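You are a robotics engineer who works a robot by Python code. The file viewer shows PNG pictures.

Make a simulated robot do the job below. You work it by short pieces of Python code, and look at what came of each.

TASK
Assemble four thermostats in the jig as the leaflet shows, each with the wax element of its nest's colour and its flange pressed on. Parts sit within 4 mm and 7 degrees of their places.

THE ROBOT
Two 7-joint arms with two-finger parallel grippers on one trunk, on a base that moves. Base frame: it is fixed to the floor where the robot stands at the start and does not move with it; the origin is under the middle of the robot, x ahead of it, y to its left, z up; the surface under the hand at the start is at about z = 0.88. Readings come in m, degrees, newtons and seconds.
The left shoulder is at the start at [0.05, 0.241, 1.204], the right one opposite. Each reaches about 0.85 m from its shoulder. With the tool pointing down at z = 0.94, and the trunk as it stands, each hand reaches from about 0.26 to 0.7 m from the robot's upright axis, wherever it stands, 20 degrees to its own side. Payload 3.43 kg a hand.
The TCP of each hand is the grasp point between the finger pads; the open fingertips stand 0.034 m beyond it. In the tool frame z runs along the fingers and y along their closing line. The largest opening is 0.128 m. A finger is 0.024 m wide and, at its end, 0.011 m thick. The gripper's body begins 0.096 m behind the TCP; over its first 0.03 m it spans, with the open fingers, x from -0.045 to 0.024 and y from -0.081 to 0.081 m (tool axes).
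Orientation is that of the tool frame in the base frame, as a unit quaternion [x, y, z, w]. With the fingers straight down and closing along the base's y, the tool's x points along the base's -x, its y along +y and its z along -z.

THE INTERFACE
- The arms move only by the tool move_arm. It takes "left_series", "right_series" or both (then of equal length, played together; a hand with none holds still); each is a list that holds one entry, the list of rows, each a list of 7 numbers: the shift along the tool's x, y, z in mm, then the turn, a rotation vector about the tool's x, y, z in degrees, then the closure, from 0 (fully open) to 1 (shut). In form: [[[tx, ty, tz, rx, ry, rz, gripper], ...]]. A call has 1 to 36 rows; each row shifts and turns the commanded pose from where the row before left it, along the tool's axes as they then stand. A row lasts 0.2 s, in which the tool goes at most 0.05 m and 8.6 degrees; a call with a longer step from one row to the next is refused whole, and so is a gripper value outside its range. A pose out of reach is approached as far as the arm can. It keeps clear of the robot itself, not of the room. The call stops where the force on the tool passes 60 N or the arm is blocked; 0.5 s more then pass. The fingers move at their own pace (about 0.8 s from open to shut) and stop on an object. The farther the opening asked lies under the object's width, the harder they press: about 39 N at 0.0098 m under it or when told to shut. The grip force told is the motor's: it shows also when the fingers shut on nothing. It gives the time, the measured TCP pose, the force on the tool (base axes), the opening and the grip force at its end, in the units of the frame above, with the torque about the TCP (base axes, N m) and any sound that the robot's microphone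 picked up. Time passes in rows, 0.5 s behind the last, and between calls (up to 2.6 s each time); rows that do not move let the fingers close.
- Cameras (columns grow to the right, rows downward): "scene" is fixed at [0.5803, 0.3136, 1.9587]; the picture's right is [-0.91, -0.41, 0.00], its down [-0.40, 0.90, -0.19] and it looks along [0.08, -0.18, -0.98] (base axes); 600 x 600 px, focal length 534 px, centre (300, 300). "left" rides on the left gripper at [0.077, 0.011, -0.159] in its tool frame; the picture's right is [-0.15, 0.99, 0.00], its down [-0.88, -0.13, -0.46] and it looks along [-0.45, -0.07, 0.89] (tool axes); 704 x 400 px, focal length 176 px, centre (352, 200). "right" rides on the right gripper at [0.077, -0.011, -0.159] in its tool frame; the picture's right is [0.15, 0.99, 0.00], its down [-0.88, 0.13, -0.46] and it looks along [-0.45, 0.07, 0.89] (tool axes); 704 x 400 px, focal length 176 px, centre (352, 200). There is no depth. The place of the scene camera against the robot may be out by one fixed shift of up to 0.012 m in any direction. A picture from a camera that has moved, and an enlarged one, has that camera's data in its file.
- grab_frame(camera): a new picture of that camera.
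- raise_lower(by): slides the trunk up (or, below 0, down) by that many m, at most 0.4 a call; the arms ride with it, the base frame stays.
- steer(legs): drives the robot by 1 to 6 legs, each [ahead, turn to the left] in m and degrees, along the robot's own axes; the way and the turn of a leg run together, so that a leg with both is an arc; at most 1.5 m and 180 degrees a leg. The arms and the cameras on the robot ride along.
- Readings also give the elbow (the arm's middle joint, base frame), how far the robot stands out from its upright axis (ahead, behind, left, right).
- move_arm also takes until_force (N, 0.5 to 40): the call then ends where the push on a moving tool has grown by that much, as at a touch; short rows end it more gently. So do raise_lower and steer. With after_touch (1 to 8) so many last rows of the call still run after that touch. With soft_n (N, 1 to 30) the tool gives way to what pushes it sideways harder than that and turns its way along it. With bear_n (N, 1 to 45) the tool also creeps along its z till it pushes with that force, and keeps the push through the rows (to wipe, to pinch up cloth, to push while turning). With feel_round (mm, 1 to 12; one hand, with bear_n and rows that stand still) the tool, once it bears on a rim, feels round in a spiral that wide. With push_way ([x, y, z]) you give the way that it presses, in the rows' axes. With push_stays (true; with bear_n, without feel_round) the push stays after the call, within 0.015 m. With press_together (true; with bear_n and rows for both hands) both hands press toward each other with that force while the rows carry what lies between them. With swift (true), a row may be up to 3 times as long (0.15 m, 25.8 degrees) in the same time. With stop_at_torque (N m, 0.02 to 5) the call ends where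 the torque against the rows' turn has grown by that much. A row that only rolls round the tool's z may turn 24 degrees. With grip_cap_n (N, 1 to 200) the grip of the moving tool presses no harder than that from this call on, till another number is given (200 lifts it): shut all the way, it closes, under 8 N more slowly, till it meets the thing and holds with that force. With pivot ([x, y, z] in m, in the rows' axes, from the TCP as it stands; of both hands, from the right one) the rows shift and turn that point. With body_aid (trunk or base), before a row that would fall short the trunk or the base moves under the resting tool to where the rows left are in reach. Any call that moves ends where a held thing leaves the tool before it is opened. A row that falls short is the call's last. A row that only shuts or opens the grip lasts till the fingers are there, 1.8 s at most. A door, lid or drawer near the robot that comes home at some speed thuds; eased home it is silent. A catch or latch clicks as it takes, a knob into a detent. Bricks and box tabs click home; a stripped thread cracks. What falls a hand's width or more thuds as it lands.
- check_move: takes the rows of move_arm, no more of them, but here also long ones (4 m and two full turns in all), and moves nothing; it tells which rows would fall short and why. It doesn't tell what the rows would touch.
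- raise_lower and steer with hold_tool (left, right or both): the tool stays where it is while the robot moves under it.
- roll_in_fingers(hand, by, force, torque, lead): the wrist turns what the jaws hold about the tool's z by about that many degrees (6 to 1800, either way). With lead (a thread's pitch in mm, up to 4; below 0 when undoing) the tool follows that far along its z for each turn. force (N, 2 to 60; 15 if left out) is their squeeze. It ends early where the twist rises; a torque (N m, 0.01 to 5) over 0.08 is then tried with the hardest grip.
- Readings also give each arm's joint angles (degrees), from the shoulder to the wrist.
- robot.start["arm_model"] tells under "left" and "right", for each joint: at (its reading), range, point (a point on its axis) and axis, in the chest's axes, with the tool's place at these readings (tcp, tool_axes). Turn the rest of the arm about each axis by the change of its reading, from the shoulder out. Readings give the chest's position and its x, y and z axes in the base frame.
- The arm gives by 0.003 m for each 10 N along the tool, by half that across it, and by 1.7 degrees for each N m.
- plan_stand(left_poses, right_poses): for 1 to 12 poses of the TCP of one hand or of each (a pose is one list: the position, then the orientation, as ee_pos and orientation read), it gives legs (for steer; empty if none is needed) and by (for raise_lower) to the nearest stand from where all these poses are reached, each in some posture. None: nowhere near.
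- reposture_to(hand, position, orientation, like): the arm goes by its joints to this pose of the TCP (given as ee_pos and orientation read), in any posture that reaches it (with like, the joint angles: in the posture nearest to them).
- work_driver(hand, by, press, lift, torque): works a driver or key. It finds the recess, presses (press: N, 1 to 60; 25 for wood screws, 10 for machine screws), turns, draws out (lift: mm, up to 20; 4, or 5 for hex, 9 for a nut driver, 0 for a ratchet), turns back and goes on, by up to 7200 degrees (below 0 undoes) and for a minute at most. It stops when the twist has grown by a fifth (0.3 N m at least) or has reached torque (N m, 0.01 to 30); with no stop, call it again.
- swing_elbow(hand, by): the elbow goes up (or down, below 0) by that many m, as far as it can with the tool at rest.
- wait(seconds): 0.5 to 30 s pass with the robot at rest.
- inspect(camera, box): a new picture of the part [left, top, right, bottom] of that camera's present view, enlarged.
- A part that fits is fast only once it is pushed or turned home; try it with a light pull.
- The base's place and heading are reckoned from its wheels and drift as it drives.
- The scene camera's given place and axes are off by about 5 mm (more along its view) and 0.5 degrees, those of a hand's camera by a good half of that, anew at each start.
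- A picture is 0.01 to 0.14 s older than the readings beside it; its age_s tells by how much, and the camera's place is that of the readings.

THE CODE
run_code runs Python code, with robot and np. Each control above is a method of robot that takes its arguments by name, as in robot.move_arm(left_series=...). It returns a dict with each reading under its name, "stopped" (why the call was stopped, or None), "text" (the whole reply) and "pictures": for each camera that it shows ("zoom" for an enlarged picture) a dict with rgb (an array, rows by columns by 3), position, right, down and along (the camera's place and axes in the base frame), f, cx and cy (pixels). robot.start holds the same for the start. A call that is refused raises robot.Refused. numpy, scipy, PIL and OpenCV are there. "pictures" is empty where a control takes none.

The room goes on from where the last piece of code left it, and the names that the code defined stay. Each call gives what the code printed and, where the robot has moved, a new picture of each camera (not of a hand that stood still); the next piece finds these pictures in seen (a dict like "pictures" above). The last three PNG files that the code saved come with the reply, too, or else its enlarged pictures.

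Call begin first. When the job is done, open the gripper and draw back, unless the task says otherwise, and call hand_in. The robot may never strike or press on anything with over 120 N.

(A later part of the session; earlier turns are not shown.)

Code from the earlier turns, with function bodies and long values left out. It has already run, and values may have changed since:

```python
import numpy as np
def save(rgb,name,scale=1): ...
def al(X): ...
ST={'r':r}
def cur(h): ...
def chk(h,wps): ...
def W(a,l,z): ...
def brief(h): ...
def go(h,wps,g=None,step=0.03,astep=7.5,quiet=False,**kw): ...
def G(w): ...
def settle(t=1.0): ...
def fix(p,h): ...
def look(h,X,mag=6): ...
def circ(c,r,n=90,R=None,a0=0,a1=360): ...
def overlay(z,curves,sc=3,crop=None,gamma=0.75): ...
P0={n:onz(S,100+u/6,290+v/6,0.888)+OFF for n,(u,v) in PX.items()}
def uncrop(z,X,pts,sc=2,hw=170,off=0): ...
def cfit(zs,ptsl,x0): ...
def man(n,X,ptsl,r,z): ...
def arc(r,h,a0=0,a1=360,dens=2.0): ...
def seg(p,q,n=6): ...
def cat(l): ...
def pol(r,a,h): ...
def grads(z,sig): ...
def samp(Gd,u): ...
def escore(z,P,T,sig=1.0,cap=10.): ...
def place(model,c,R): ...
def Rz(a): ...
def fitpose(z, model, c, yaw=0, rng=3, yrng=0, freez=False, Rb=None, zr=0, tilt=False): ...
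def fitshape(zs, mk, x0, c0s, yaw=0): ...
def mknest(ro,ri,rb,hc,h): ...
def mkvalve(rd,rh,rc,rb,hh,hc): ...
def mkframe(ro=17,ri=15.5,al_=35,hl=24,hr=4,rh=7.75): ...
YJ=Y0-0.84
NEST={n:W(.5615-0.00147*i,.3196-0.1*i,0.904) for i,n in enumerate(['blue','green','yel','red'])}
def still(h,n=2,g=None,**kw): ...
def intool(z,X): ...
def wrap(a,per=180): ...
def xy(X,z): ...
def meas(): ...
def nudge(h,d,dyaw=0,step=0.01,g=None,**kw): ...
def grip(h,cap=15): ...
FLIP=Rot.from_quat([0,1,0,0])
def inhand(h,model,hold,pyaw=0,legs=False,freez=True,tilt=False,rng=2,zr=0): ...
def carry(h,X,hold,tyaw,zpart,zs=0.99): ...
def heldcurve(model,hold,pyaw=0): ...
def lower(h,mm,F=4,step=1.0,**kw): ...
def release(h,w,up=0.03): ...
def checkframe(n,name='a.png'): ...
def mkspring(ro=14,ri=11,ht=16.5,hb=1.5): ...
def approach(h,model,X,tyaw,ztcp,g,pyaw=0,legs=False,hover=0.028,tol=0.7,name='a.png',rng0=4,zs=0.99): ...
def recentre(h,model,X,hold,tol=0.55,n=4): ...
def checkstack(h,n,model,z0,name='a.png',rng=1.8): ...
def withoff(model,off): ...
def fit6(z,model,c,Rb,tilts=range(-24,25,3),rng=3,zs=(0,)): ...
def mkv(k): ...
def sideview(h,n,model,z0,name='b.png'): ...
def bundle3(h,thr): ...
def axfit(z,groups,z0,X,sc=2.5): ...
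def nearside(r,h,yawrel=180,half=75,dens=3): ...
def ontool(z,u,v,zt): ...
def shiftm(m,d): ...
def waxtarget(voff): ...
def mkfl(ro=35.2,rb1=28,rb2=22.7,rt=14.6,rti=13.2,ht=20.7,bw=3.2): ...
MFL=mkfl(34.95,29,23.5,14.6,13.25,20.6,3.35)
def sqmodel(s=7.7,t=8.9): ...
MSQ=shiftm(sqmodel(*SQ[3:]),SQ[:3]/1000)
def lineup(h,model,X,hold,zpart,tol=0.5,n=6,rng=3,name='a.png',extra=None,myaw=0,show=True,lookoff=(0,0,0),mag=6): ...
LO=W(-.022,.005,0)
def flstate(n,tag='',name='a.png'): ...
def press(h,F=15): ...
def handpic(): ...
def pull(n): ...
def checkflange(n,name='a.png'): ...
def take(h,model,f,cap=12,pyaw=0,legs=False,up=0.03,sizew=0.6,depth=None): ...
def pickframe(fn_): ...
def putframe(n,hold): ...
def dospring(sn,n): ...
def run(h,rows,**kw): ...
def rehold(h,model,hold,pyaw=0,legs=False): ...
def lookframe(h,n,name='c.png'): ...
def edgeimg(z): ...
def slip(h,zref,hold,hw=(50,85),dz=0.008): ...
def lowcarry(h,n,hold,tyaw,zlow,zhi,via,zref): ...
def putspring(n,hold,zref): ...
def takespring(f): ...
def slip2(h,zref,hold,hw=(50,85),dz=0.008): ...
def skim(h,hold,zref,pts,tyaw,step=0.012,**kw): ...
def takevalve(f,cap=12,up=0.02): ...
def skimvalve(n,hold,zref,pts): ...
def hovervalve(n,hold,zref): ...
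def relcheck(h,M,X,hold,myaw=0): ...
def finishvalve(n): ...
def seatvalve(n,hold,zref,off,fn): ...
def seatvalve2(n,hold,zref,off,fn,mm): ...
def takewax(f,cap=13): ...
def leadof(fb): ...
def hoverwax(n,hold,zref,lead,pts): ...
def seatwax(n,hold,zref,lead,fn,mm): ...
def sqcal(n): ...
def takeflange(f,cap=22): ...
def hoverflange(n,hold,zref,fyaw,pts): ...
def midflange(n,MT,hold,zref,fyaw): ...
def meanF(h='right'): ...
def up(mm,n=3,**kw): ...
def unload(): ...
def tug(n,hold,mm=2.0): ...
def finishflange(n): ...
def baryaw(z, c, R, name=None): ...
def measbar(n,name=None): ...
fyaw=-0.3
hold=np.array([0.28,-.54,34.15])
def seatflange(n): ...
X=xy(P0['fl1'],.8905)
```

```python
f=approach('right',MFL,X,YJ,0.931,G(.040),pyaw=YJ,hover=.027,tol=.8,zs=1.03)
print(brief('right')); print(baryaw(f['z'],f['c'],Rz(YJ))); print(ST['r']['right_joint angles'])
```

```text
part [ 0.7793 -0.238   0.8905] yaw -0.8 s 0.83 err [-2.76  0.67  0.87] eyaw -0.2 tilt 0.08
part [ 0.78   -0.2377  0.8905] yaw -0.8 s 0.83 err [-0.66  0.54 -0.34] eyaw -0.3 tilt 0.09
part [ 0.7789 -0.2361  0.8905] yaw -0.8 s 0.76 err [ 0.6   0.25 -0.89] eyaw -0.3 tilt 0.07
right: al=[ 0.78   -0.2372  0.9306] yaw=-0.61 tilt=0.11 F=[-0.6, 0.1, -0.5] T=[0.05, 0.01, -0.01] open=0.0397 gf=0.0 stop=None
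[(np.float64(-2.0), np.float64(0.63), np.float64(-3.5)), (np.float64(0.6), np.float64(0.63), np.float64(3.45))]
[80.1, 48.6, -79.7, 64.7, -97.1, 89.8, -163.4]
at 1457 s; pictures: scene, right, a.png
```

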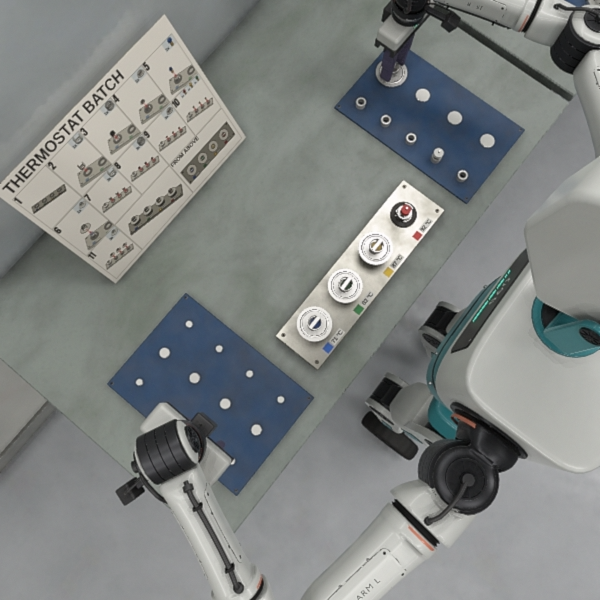

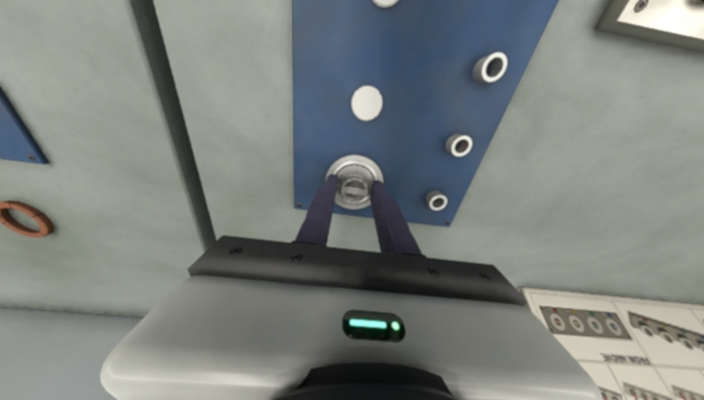

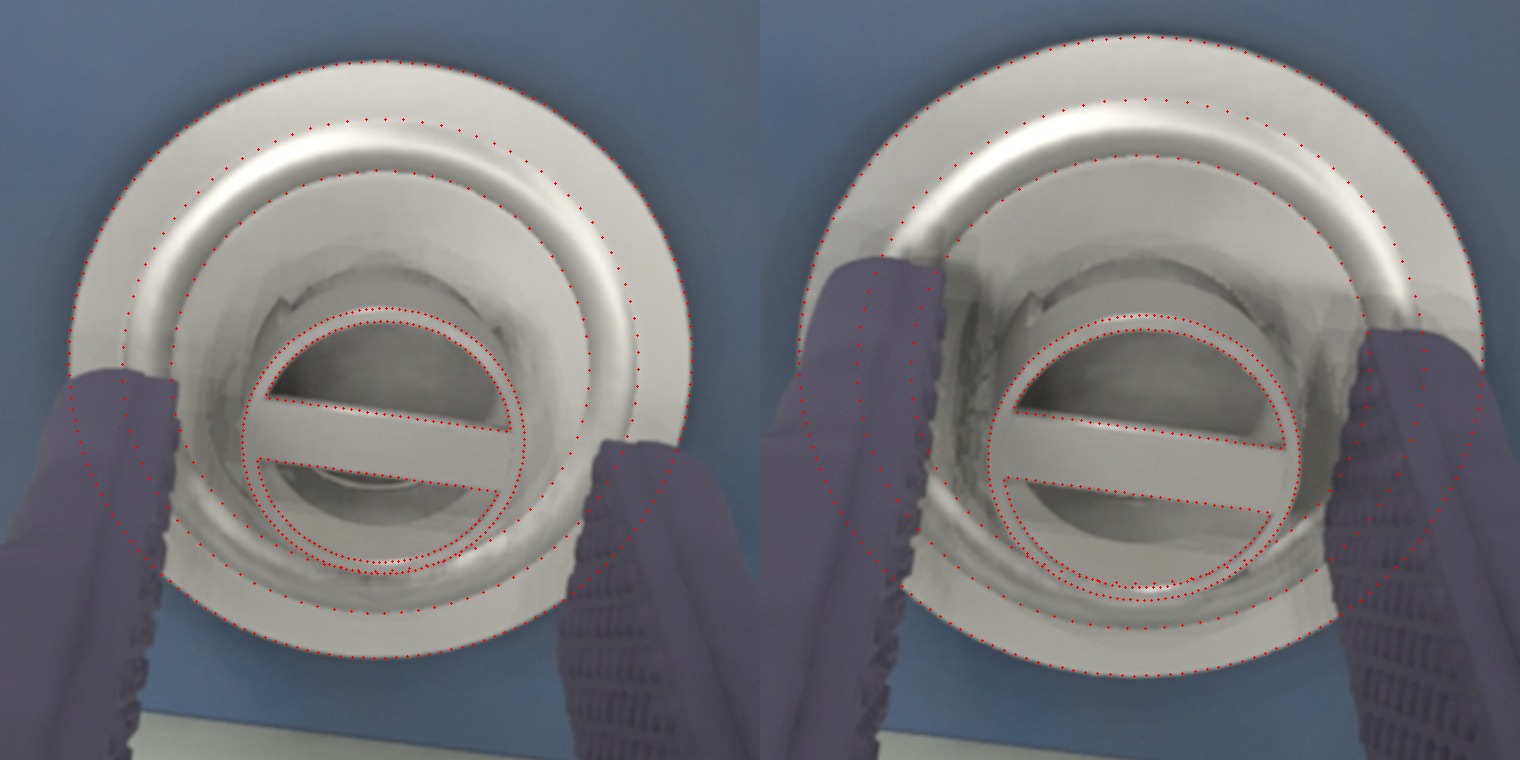

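```python
hold,zref,fyaw=takeflange(f)
print(baryaw(zref,zref['toolp']+zref['toolR'].apply(hold/1000),zref['toolR']*FLIP,'c.png'))
```

```text
right: al=[ 0.7793 -0.2369  0.924 ] yaw=-0.61 tilt=0.11 F=[0.3, 0.1, -0.4] T=[-0.01, 0.0, -0.02] open=0.0397 gf=0.0 stop=stopped in row 14 (right hand): the force on the tool changed by as much as was asked; the commanded pose now lies on the row's line, as far along as the tool got | right joints allow a turn about the tool's z of: [340.0, 0.0] / stopped in row 14 (right hand): the force on the tool changed by as much as was asked; the commanded pose now lies on the row's line, as far along as the tool got
  then [ 0.7795 -0.2367  0.924 ] [-0.4, -0.2, -0.4]
pre [-0.1476 -0.6862 32.7967] yaw -0.3190211896587183 0.6852191680736657
right: al=[ 0.7795 -0.2367  0.924 ] yaw=-0.61 tilt=0.11 F=[0.1, 0.4, 0.1] T=[-0.03, 0.01, -0.02] open=0.0288 gf=19.3 stop=None | right joints allow a turn about the tool's z of: [340.0, 0.0]
right: al=[ 0.7785 -0.2373  0.9582] yaw=-0.61 tilt=0.11 F=[0.8, 0.3, -0.6] T=[0.0, 0.02, 0.0] open=0.0288 gf=19.2 stop=None
in hand [-0.74 -0.51 34.41] yaw 1.4 tilt [-0.1 -0.3] s 0.66
depth cam 32.80 tcp 33.50 size 34.41
in hand [-0.5  -0.51 33.9 ] yaw -0.6 tilt [0. 0.] s 0.67
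in hand [-0.51 -0.51 33.9 ] yaw -0.7 tilt [0. 0.] s 0.65
[(np.float64(0.0), np.float64(0.61), np.float64(-3.85)), (np.float64(0.6), np.float64(0.61), np.float64(3.35))]
at 1466 s; pictures: scene, right, b.png, c.png
```

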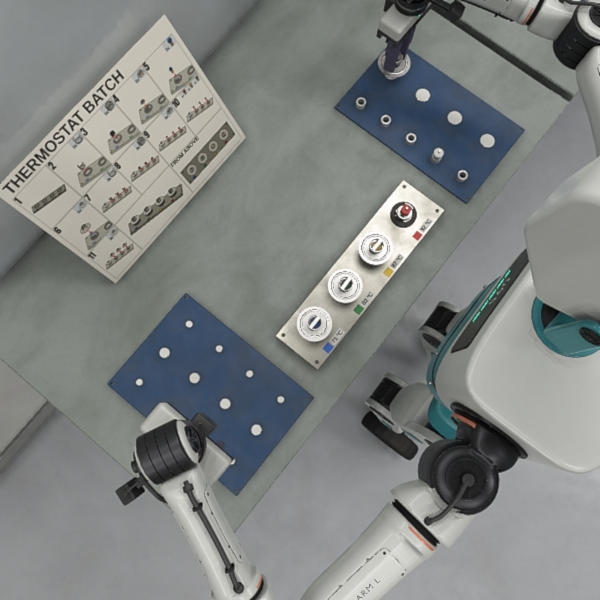

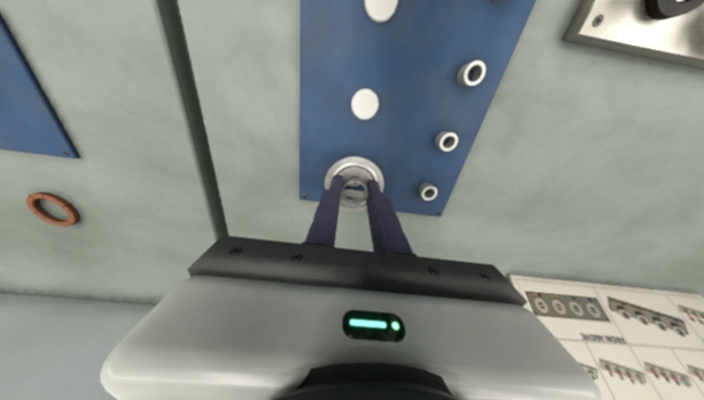

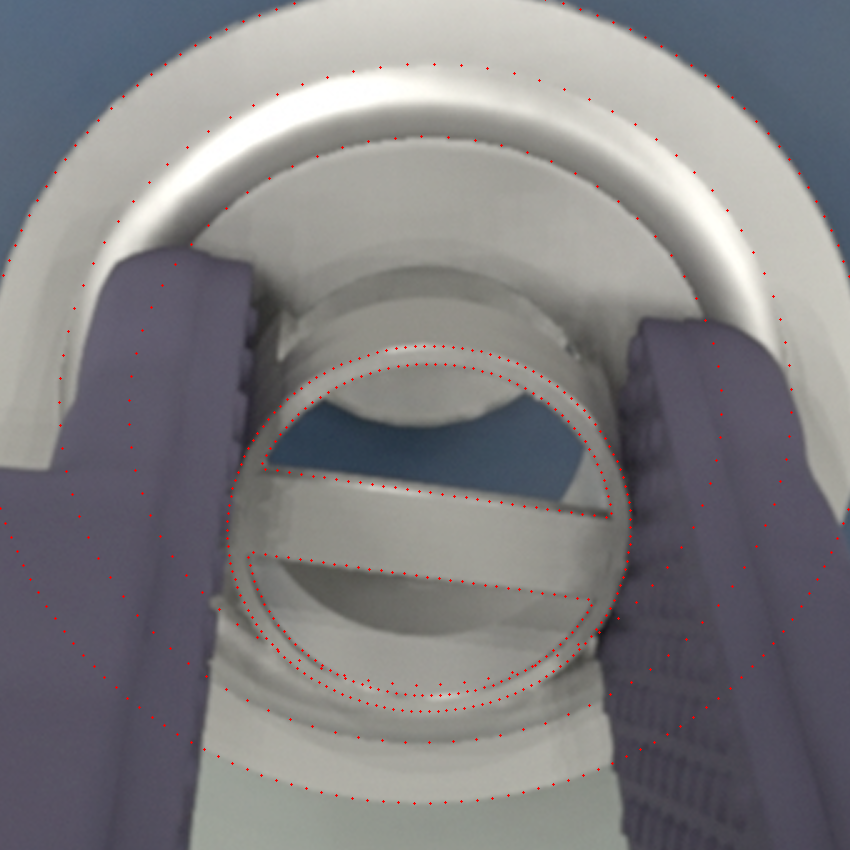

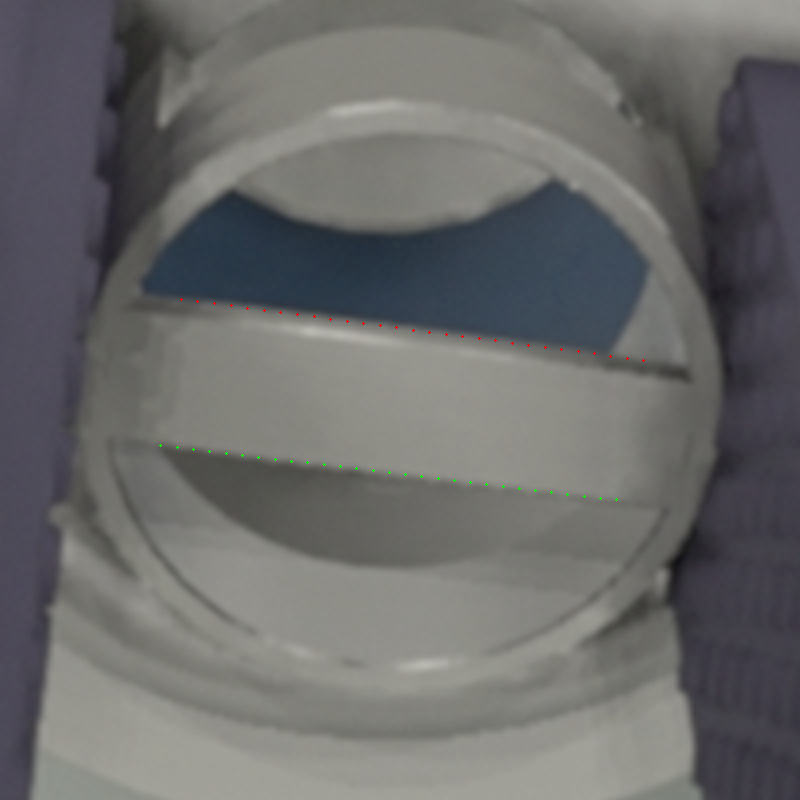

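```python
fyaw=0.1
MT,fn=hoverflange('red',hold,zref,fyaw,[(0.77,-0.225,0.935),(0.71,-0.05,0.935)])
assert np.linalg.norm(fn['e'][:2])<0.0012
fn=midflange('red',MT,hold,zref,fyaw)
```

```text
slip px -0.01 0.14 match 0.73 open 0.0288 gf 18.7 [ 0.7714 -0.2244  0.9704]
slip px 0.01 0.14 match 0.64 open 0.0288 gf 20.1 [ 0.7094 -0.0503  0.967 ]
slip px -0.29 0.33 match 0.67 open 0.0288 gf 19.3 [0.6591 0.0194 0.9683]
slip px -0.29 0.23 match 0.71 open 0.0288 gf 19.1 [0.6548 0.0211 0.9875]
red square-based minus ring [-0.17 -0.01  0.  ] s 1.32 1.06
frame [ 0.31 -0.15] yaw 0.5 stored [ 0.1 -0. ]
slip px -0.15 0.35 match 0.69 open 0.0288 gf 19.1 [0.5614 0.0193 0.9882]
target [0.5607 0.0183 0.904 ] s 1.21 err [-0.12  0.31 -4.31] yaw -0.77 tilt 0.06 [0.9, -0.4, -0.3]
target [0.5612 0.0182 0.904 ] s 1.21 err [-0.65 -0.14  1.14] yaw -0.84 tilt 0.11 [0.0, -0.4, -0.6]
right: al=[0.5603 0.0209 0.9634] yaw=-0.73 tilt=0.11 F=[-1.0, 0.2, -0.3] T=[-0.03, 0.0, -0.01] open=0.0288 gf=19.6 stop=None | right joints allow a turn about the tool's z of: [270.0, -70.0]
  then [0.5603 0.0209 0.9634] [0.3, -0.5, 0.2]
slip px -0.22 0.18 match 0.66 open 0.0288 gf 19.6 [0.5603 0.0209 0.9634]
target [0.5609 0.0195 0.904 ] s 1.21 err [-0.28 -1.21 -0.72] yaw -0.66 tilt 0.17 [0.7, -0.2, -1.7]
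target [0.5612 0.0191 0.904 ] s 1.22 err [-0.09  0.1   0.63] yaw -0.73 tilt 0.04 [0.8, 0.3, -1.2]
at 1488 s; pictures: scene, right, c.png, b.png
```

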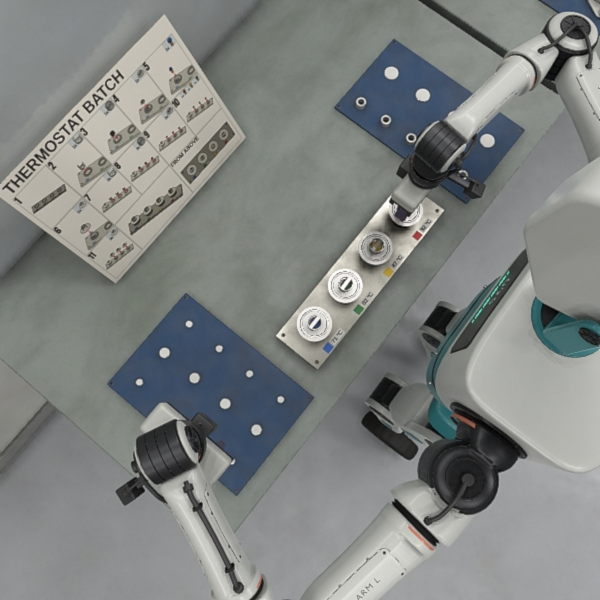

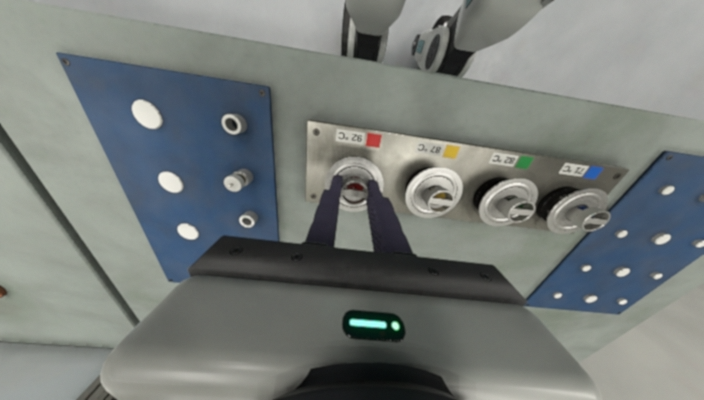

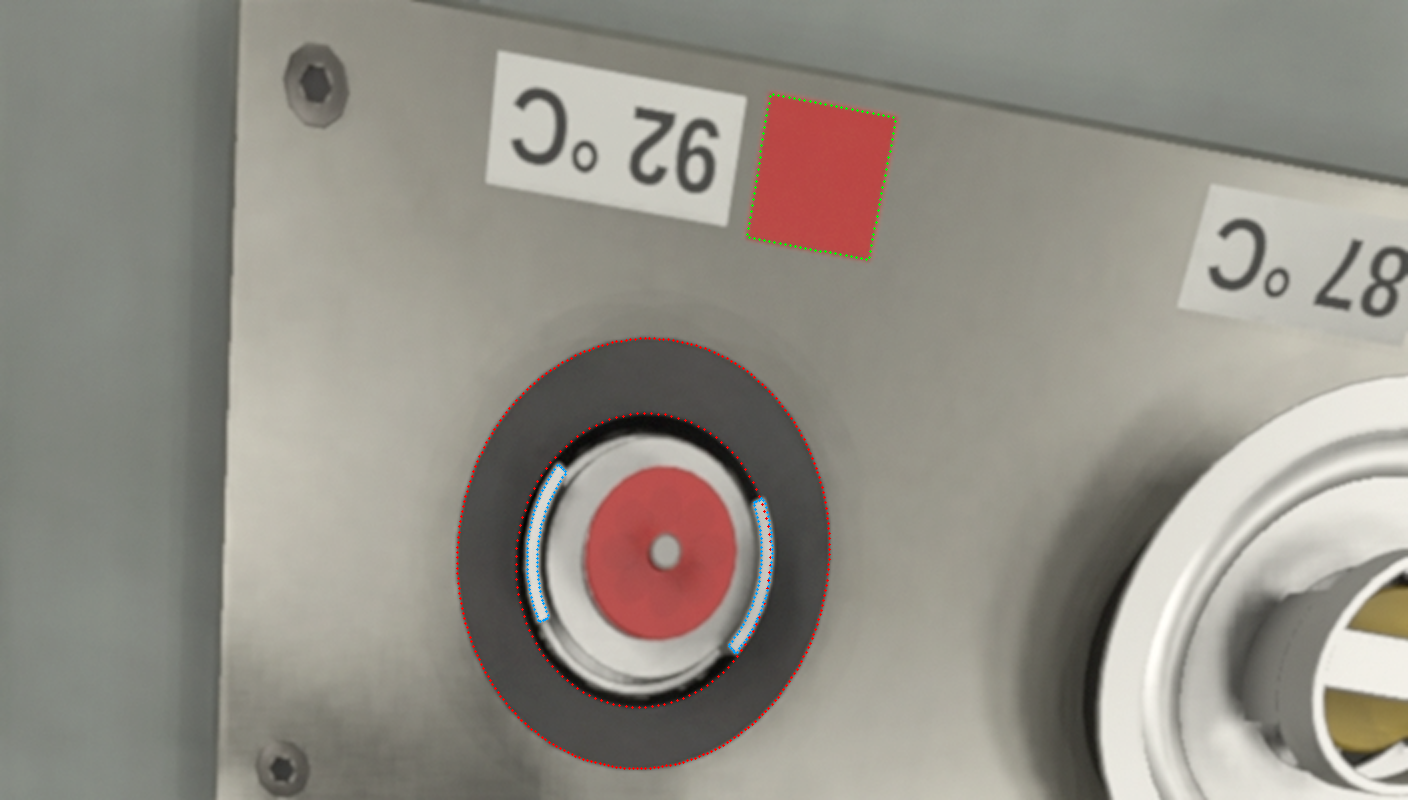

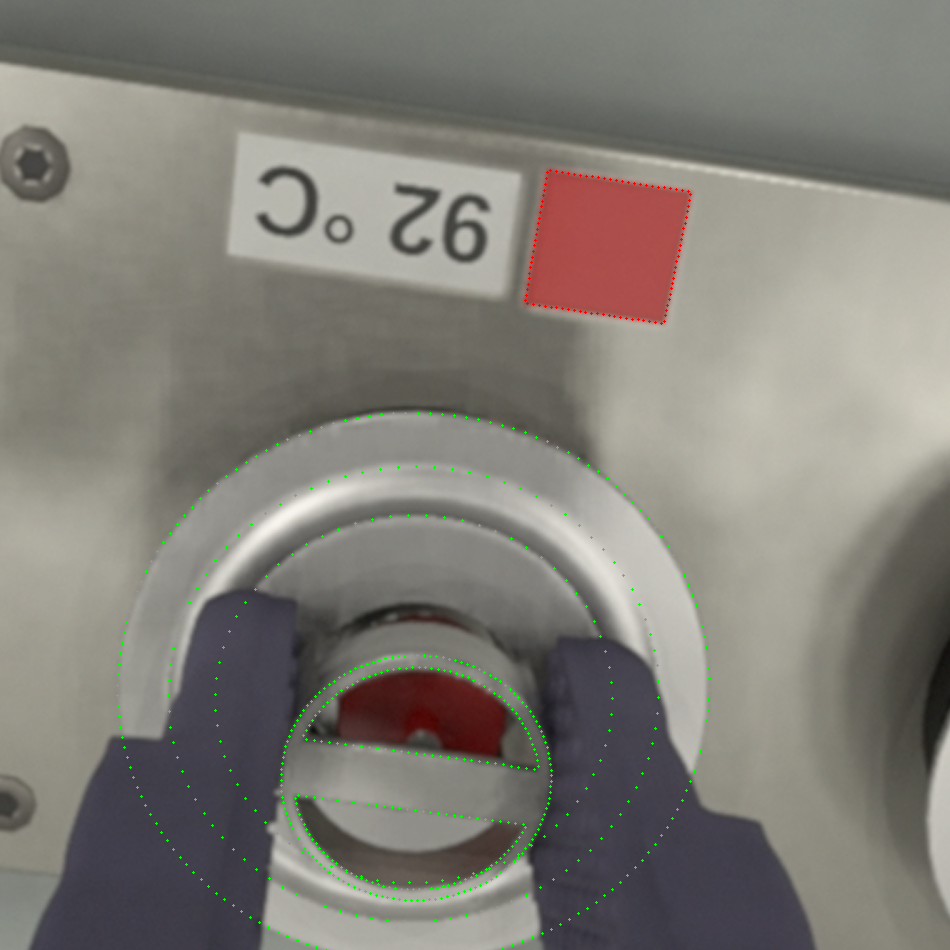

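```python
seatflange('red')
```

```text
right: al=[0.5614 0.0206 0.957 ] yaw=-0.73 tilt=0.11 F=[0.3, -0.5, 1.3] T=[0.01, -0.03, 0.02] open=0.0288 gf=19.5 stop=stopped in row 18 (right hand): the force on the tool changed by as much as was asked; the commanded pose now lies on the row's line, as far along as the tool got | right joints allow a turn about the tool's z of: [270.0, -70.0] / stopped in row 18 (right hand): the force on the tool changed by as much as was asked; the commanded pose now lies on the row's line, as far along as the tool got
  then [0.5614 0.0206 0.957 ] [-0.3, -0.1, 0.7]
in hand [-0.56 -0.65 33.9 ] yaw 0.1 tilt [-0.3  0.3] s 0.69
flange z 0.9234 off nest [-0.08 -0.16]
press right: al=[0.5614 0.0205 0.957 ] yaw=-0.73 tilt=0.16 F=[-1.7, -0.9, 14.0] T=[-0.06, 0.09, -0.02] open=0.0288 gf=19.3 stop=None | right joints allow a turn about the tool's z of: [270.0, -70.0] / heard: snap
  then [0.5614 0.0206 0.957 ] [-0.9, -0.6, 14.0]
at 1496 s; pictures: scene, right, b.png
```

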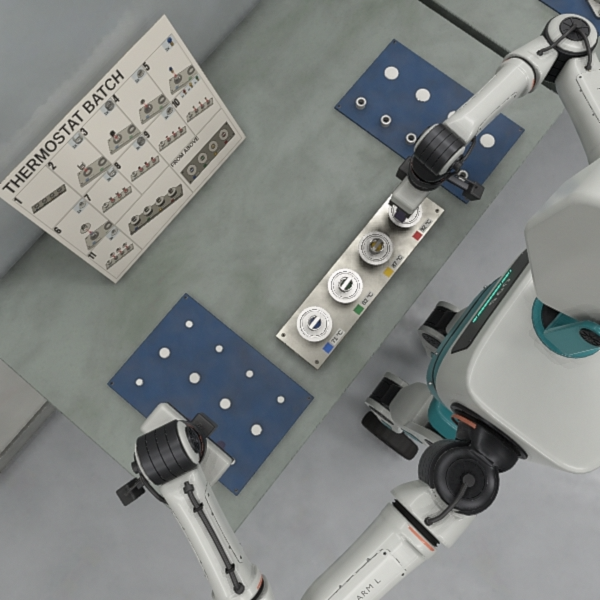

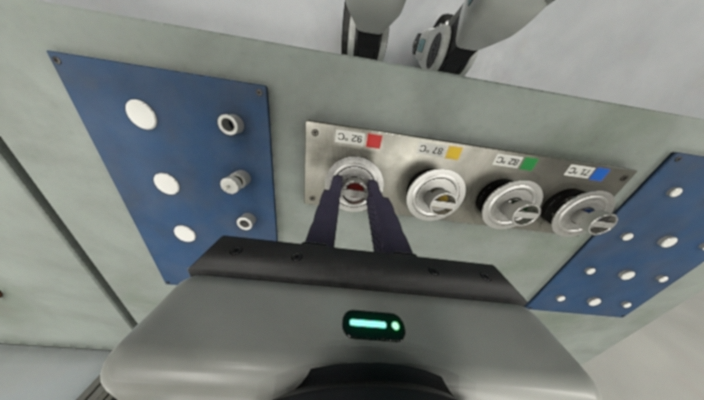

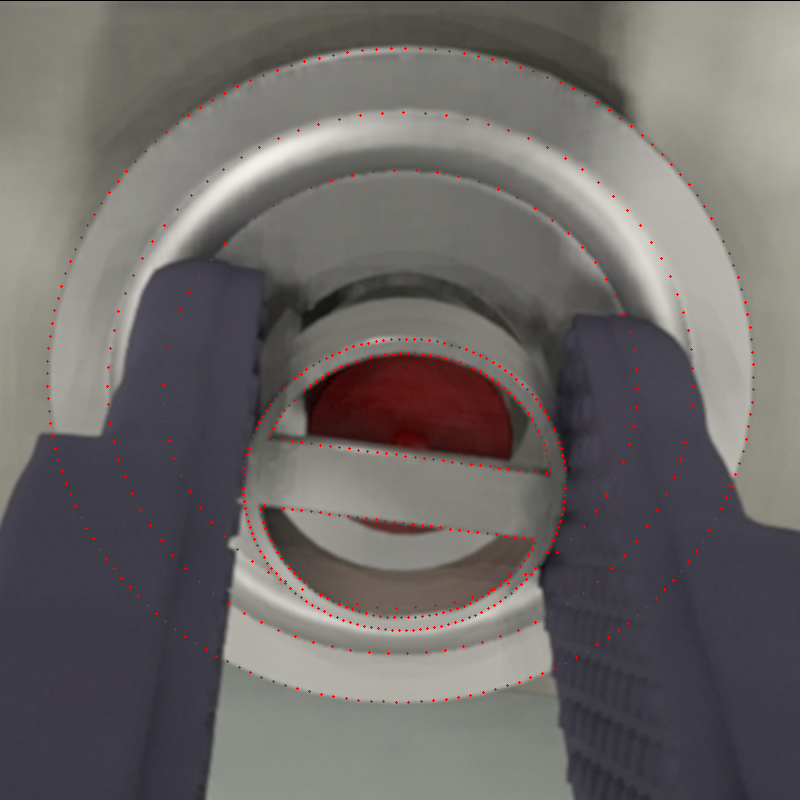

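```python
unload(); tug('red',hold,2.8)
```

```text
F [-1.71 -1.31 14.17] z 0.957
F [-0.38 -0.25  4.21] z 0.9571
F [-0.07  0.1   2.05] z 0.9571
F [ 0.48 -0.98  2.99] z 0.9571
TCP rose 1.4 (cam 3.0) mm F [-0.05  0.47 -0.85] wax pin shift px (np.int64(0), np.int64(0), 1.0)
at 1504 s; pictures: scene, a.png
```

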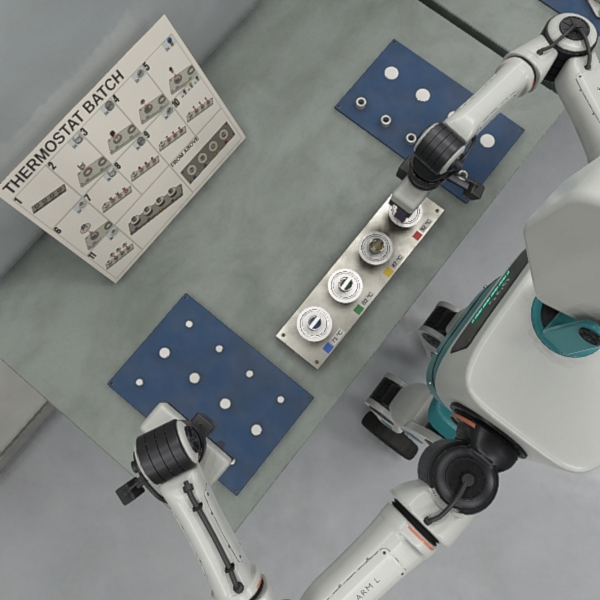

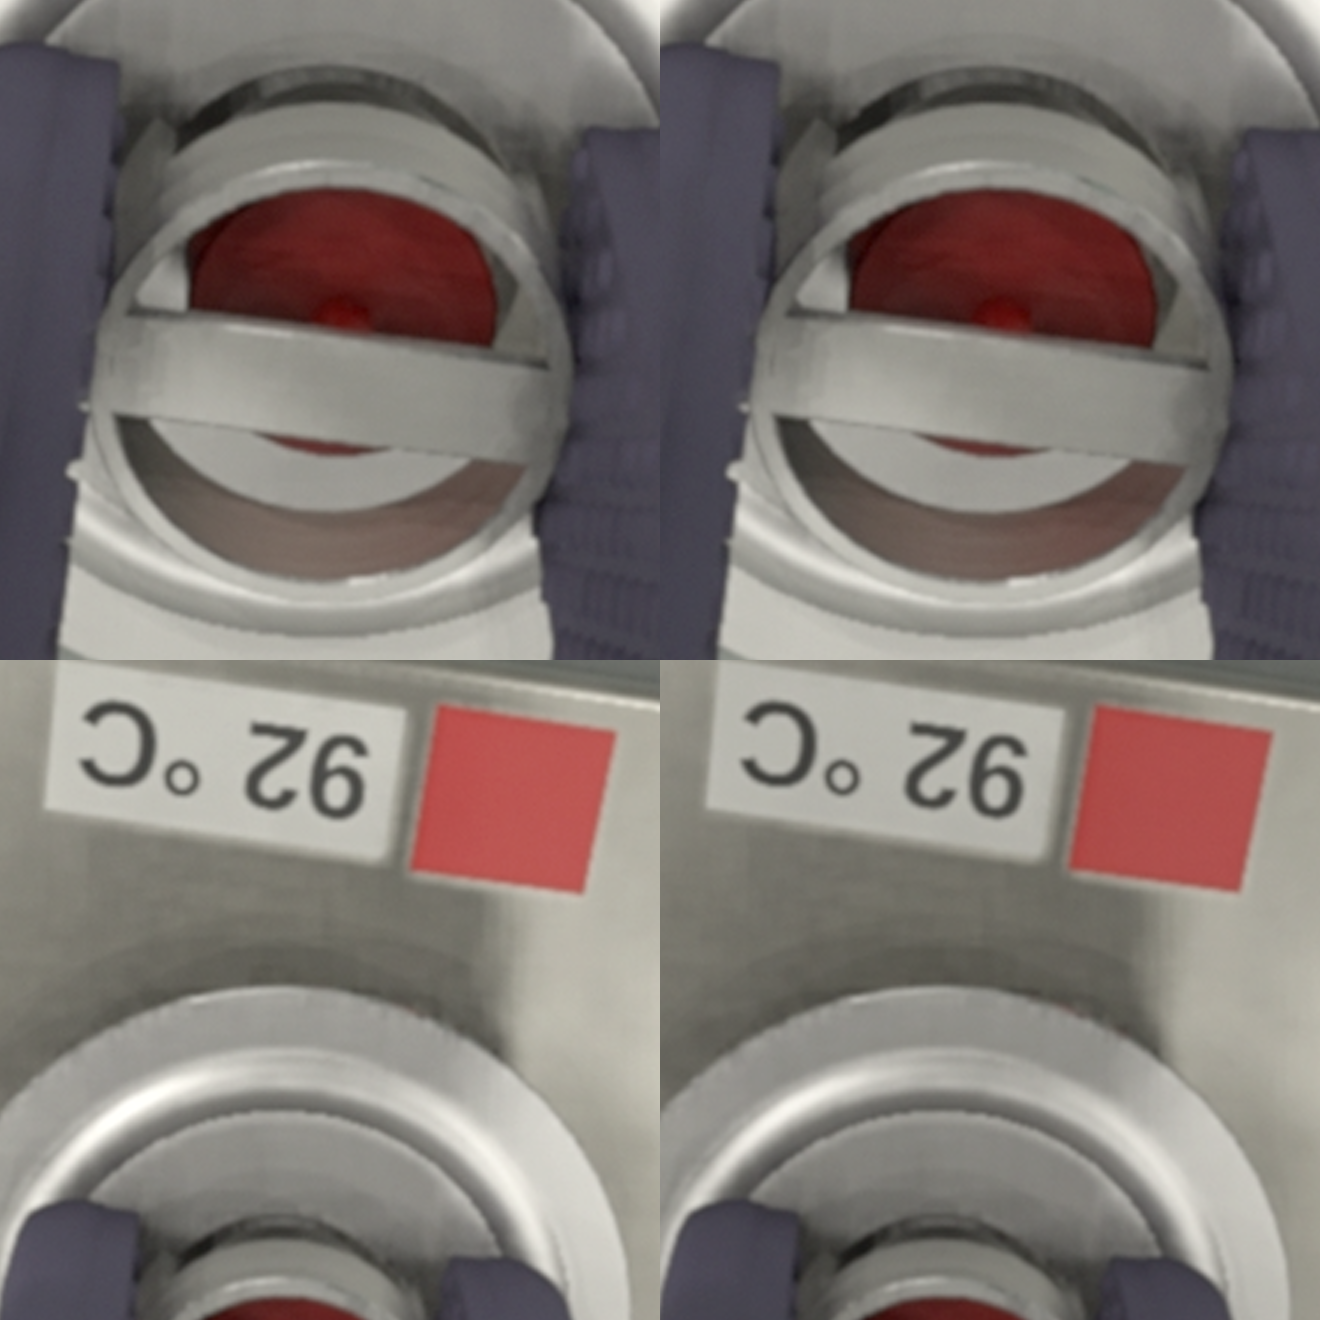

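```python
finishflange('red'); measbar('red')
```

```text
right: al=[0.5584 0.0196 0.9562] yaw=-0.73 tilt=0.11 F=[0.8, -0.6, 0.1] T=[0.01, -0.03, 0.0] open=0.0288 gf=19.5 stop=stopped in row 6 (right hand): the force on the tool changed by as much as was asked; the commanded pose now lies on the row's line, as far along as the tool got | right joints allow a turn about the tool's z of: [270.0, -70.0] / stopped in row 6 (right hand): the force on the tool changed by as much as was asked; the commanded pose now lies on the row's line, as far along as the tool got
  then [0.5585 0.0197 0.9562] [0.4, 0.1, -0.3]
right: al=[0.5582 0.0195 0.9563] yaw=-0.73 tilt=0.11 F=[0.0, -1.2, -0.1] T=[-0.02, -0.01, 0.0] open=0.0439 gf=0.1 stop=None | right joints allow a turn about the tool's z of: [270.0, -70.0]
red flange off [-0.92 -0.08] yaw off -0.1 tilt [-0.4  0.2] z by size 0.9213
red model yaw -0.1 edges [(np.float64(0.8), np.float64(0.7), np.float64(-3.45)), (np.float64(-1.0), np.float64(0.65), np.float64(3.35))]
at 1510 s; pictures: scene, right, a.png
```

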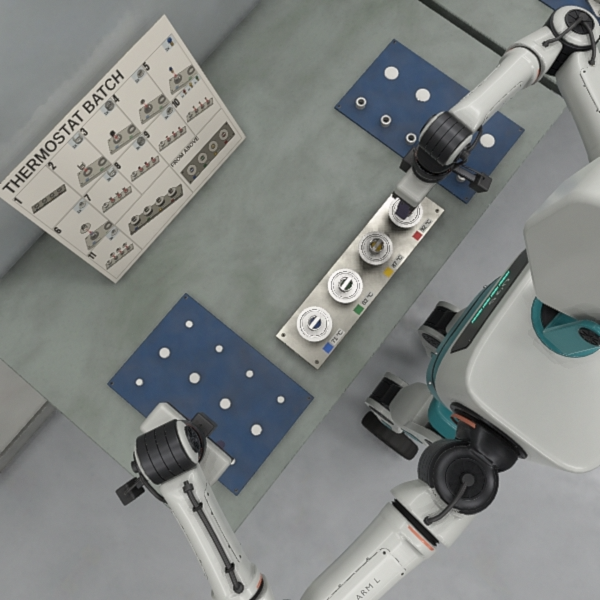

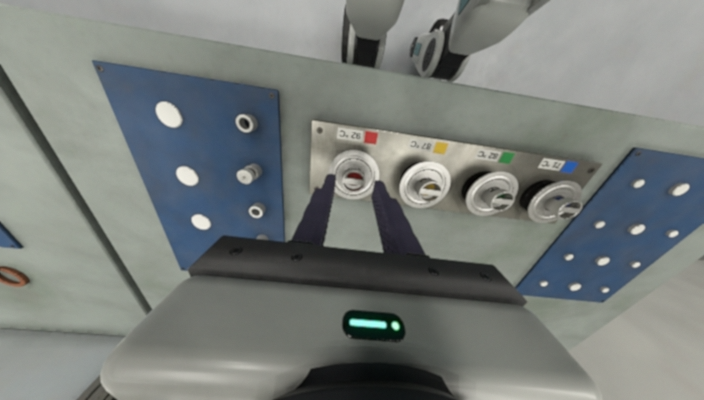

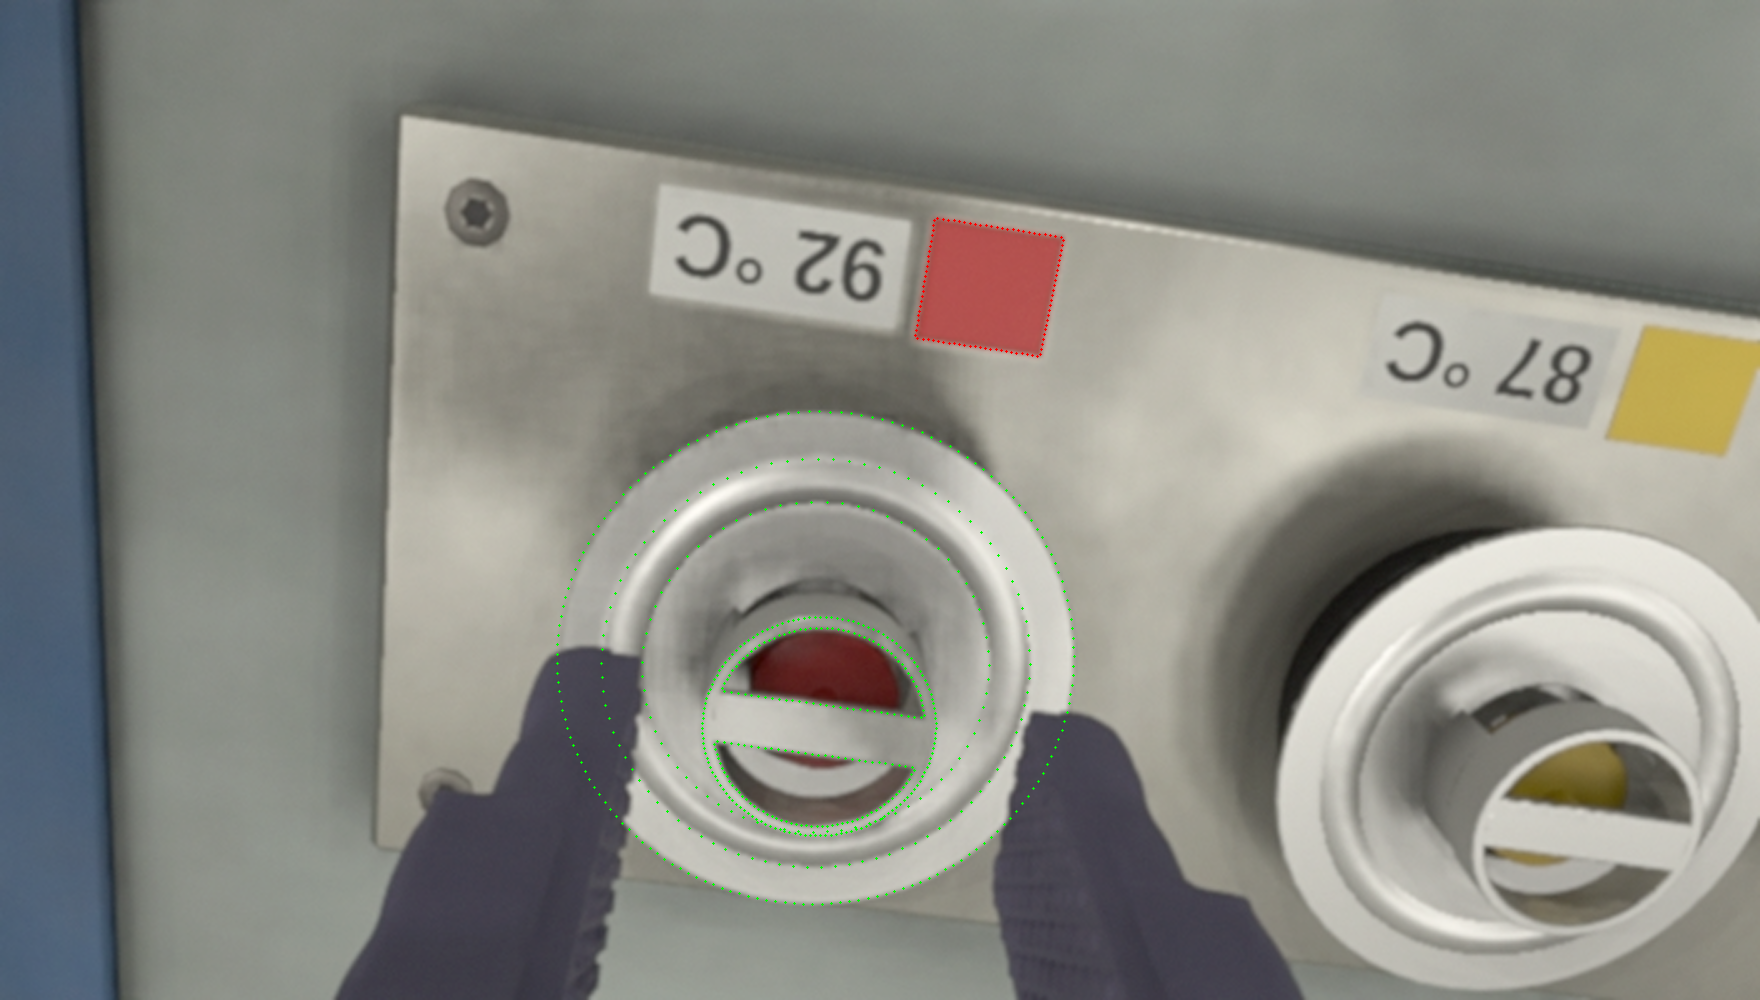

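```python
p,R=cur('right')
go('right',[(xy(p,1.04),R),(W(.60,.17,1.04),YJ)],g=G(.06),step=0.025); settle(1.0)
ims=[]
for n in ('red','yel','green','blue'):
    checkflange(n,name='c.png'); measbar(n)
    z=look('right',NEST[n]+LO*0.7+[0,0,.015],5); ims.append(overlay(z,[],1.25,(NEST[n]+LO*0.7+[0,0,.015],195)))
save(np.hstack(ims),'a.png')
zl=robot.inspect(camera='scene',box=[160,105,260,205])['pictures']['zoom']; save(zl['rgb'],'b.png',1.5)
```

```text
right: al=[0.6008 0.1695 1.0426] yaw=-0.73 tilt=0.26 F=[-0.6, 0.1, 0.4] T=[0.01, 0.04, 0.03] open=0.0596 gf=0.0 stop=None | right joints allow a turn about the tool's z of: [310.0, -80.0]
red flange off [-0.88  0.29] yaw off 0.6 tilt [0.1 0.2] z by size 0.9212
red model yaw 0.3 edges [(np.float64(0.2), np.float64(0.78), np.float64(-3.35)), (np.float64(0.2), np.float64(0.79), np.float64(3.35))]
yel flange off [-0.11  0.94] yaw off -0.3 tilt [0.1 0. ] z by size 0.9209
yel model yaw -0.1 edges [(np.float64(-0.2), np.float64(0.79), np.float64(-3.35)), (np.float64(-0.2), np.float64(0.79), np.float64(3.2))]
green flange off [-0.21  0.55] yaw off 2.4 tilt [-0.2  0.2] z by size 0.9207
green model yaw 2.6 edges [(np.float64(2.2), np.float64(0.84), np.float64(-3.4)), (np.float64(2.6), np.float64(0.84), np.float64(3.25))]
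blue flange off [-0.46 -0.81] yaw off 0.2 tilt [-0.1  0.1] z by size 0.9215
blue model yaw -0.0 edges [(np.float64(0.0), np.float64(0.83), np.float64(-3.35)), (np.float64(0.4), np.float64(0.83), np.float64(3.25))]
at 1513 s; pictures: scene, right, c.png, a.png, b.png
```

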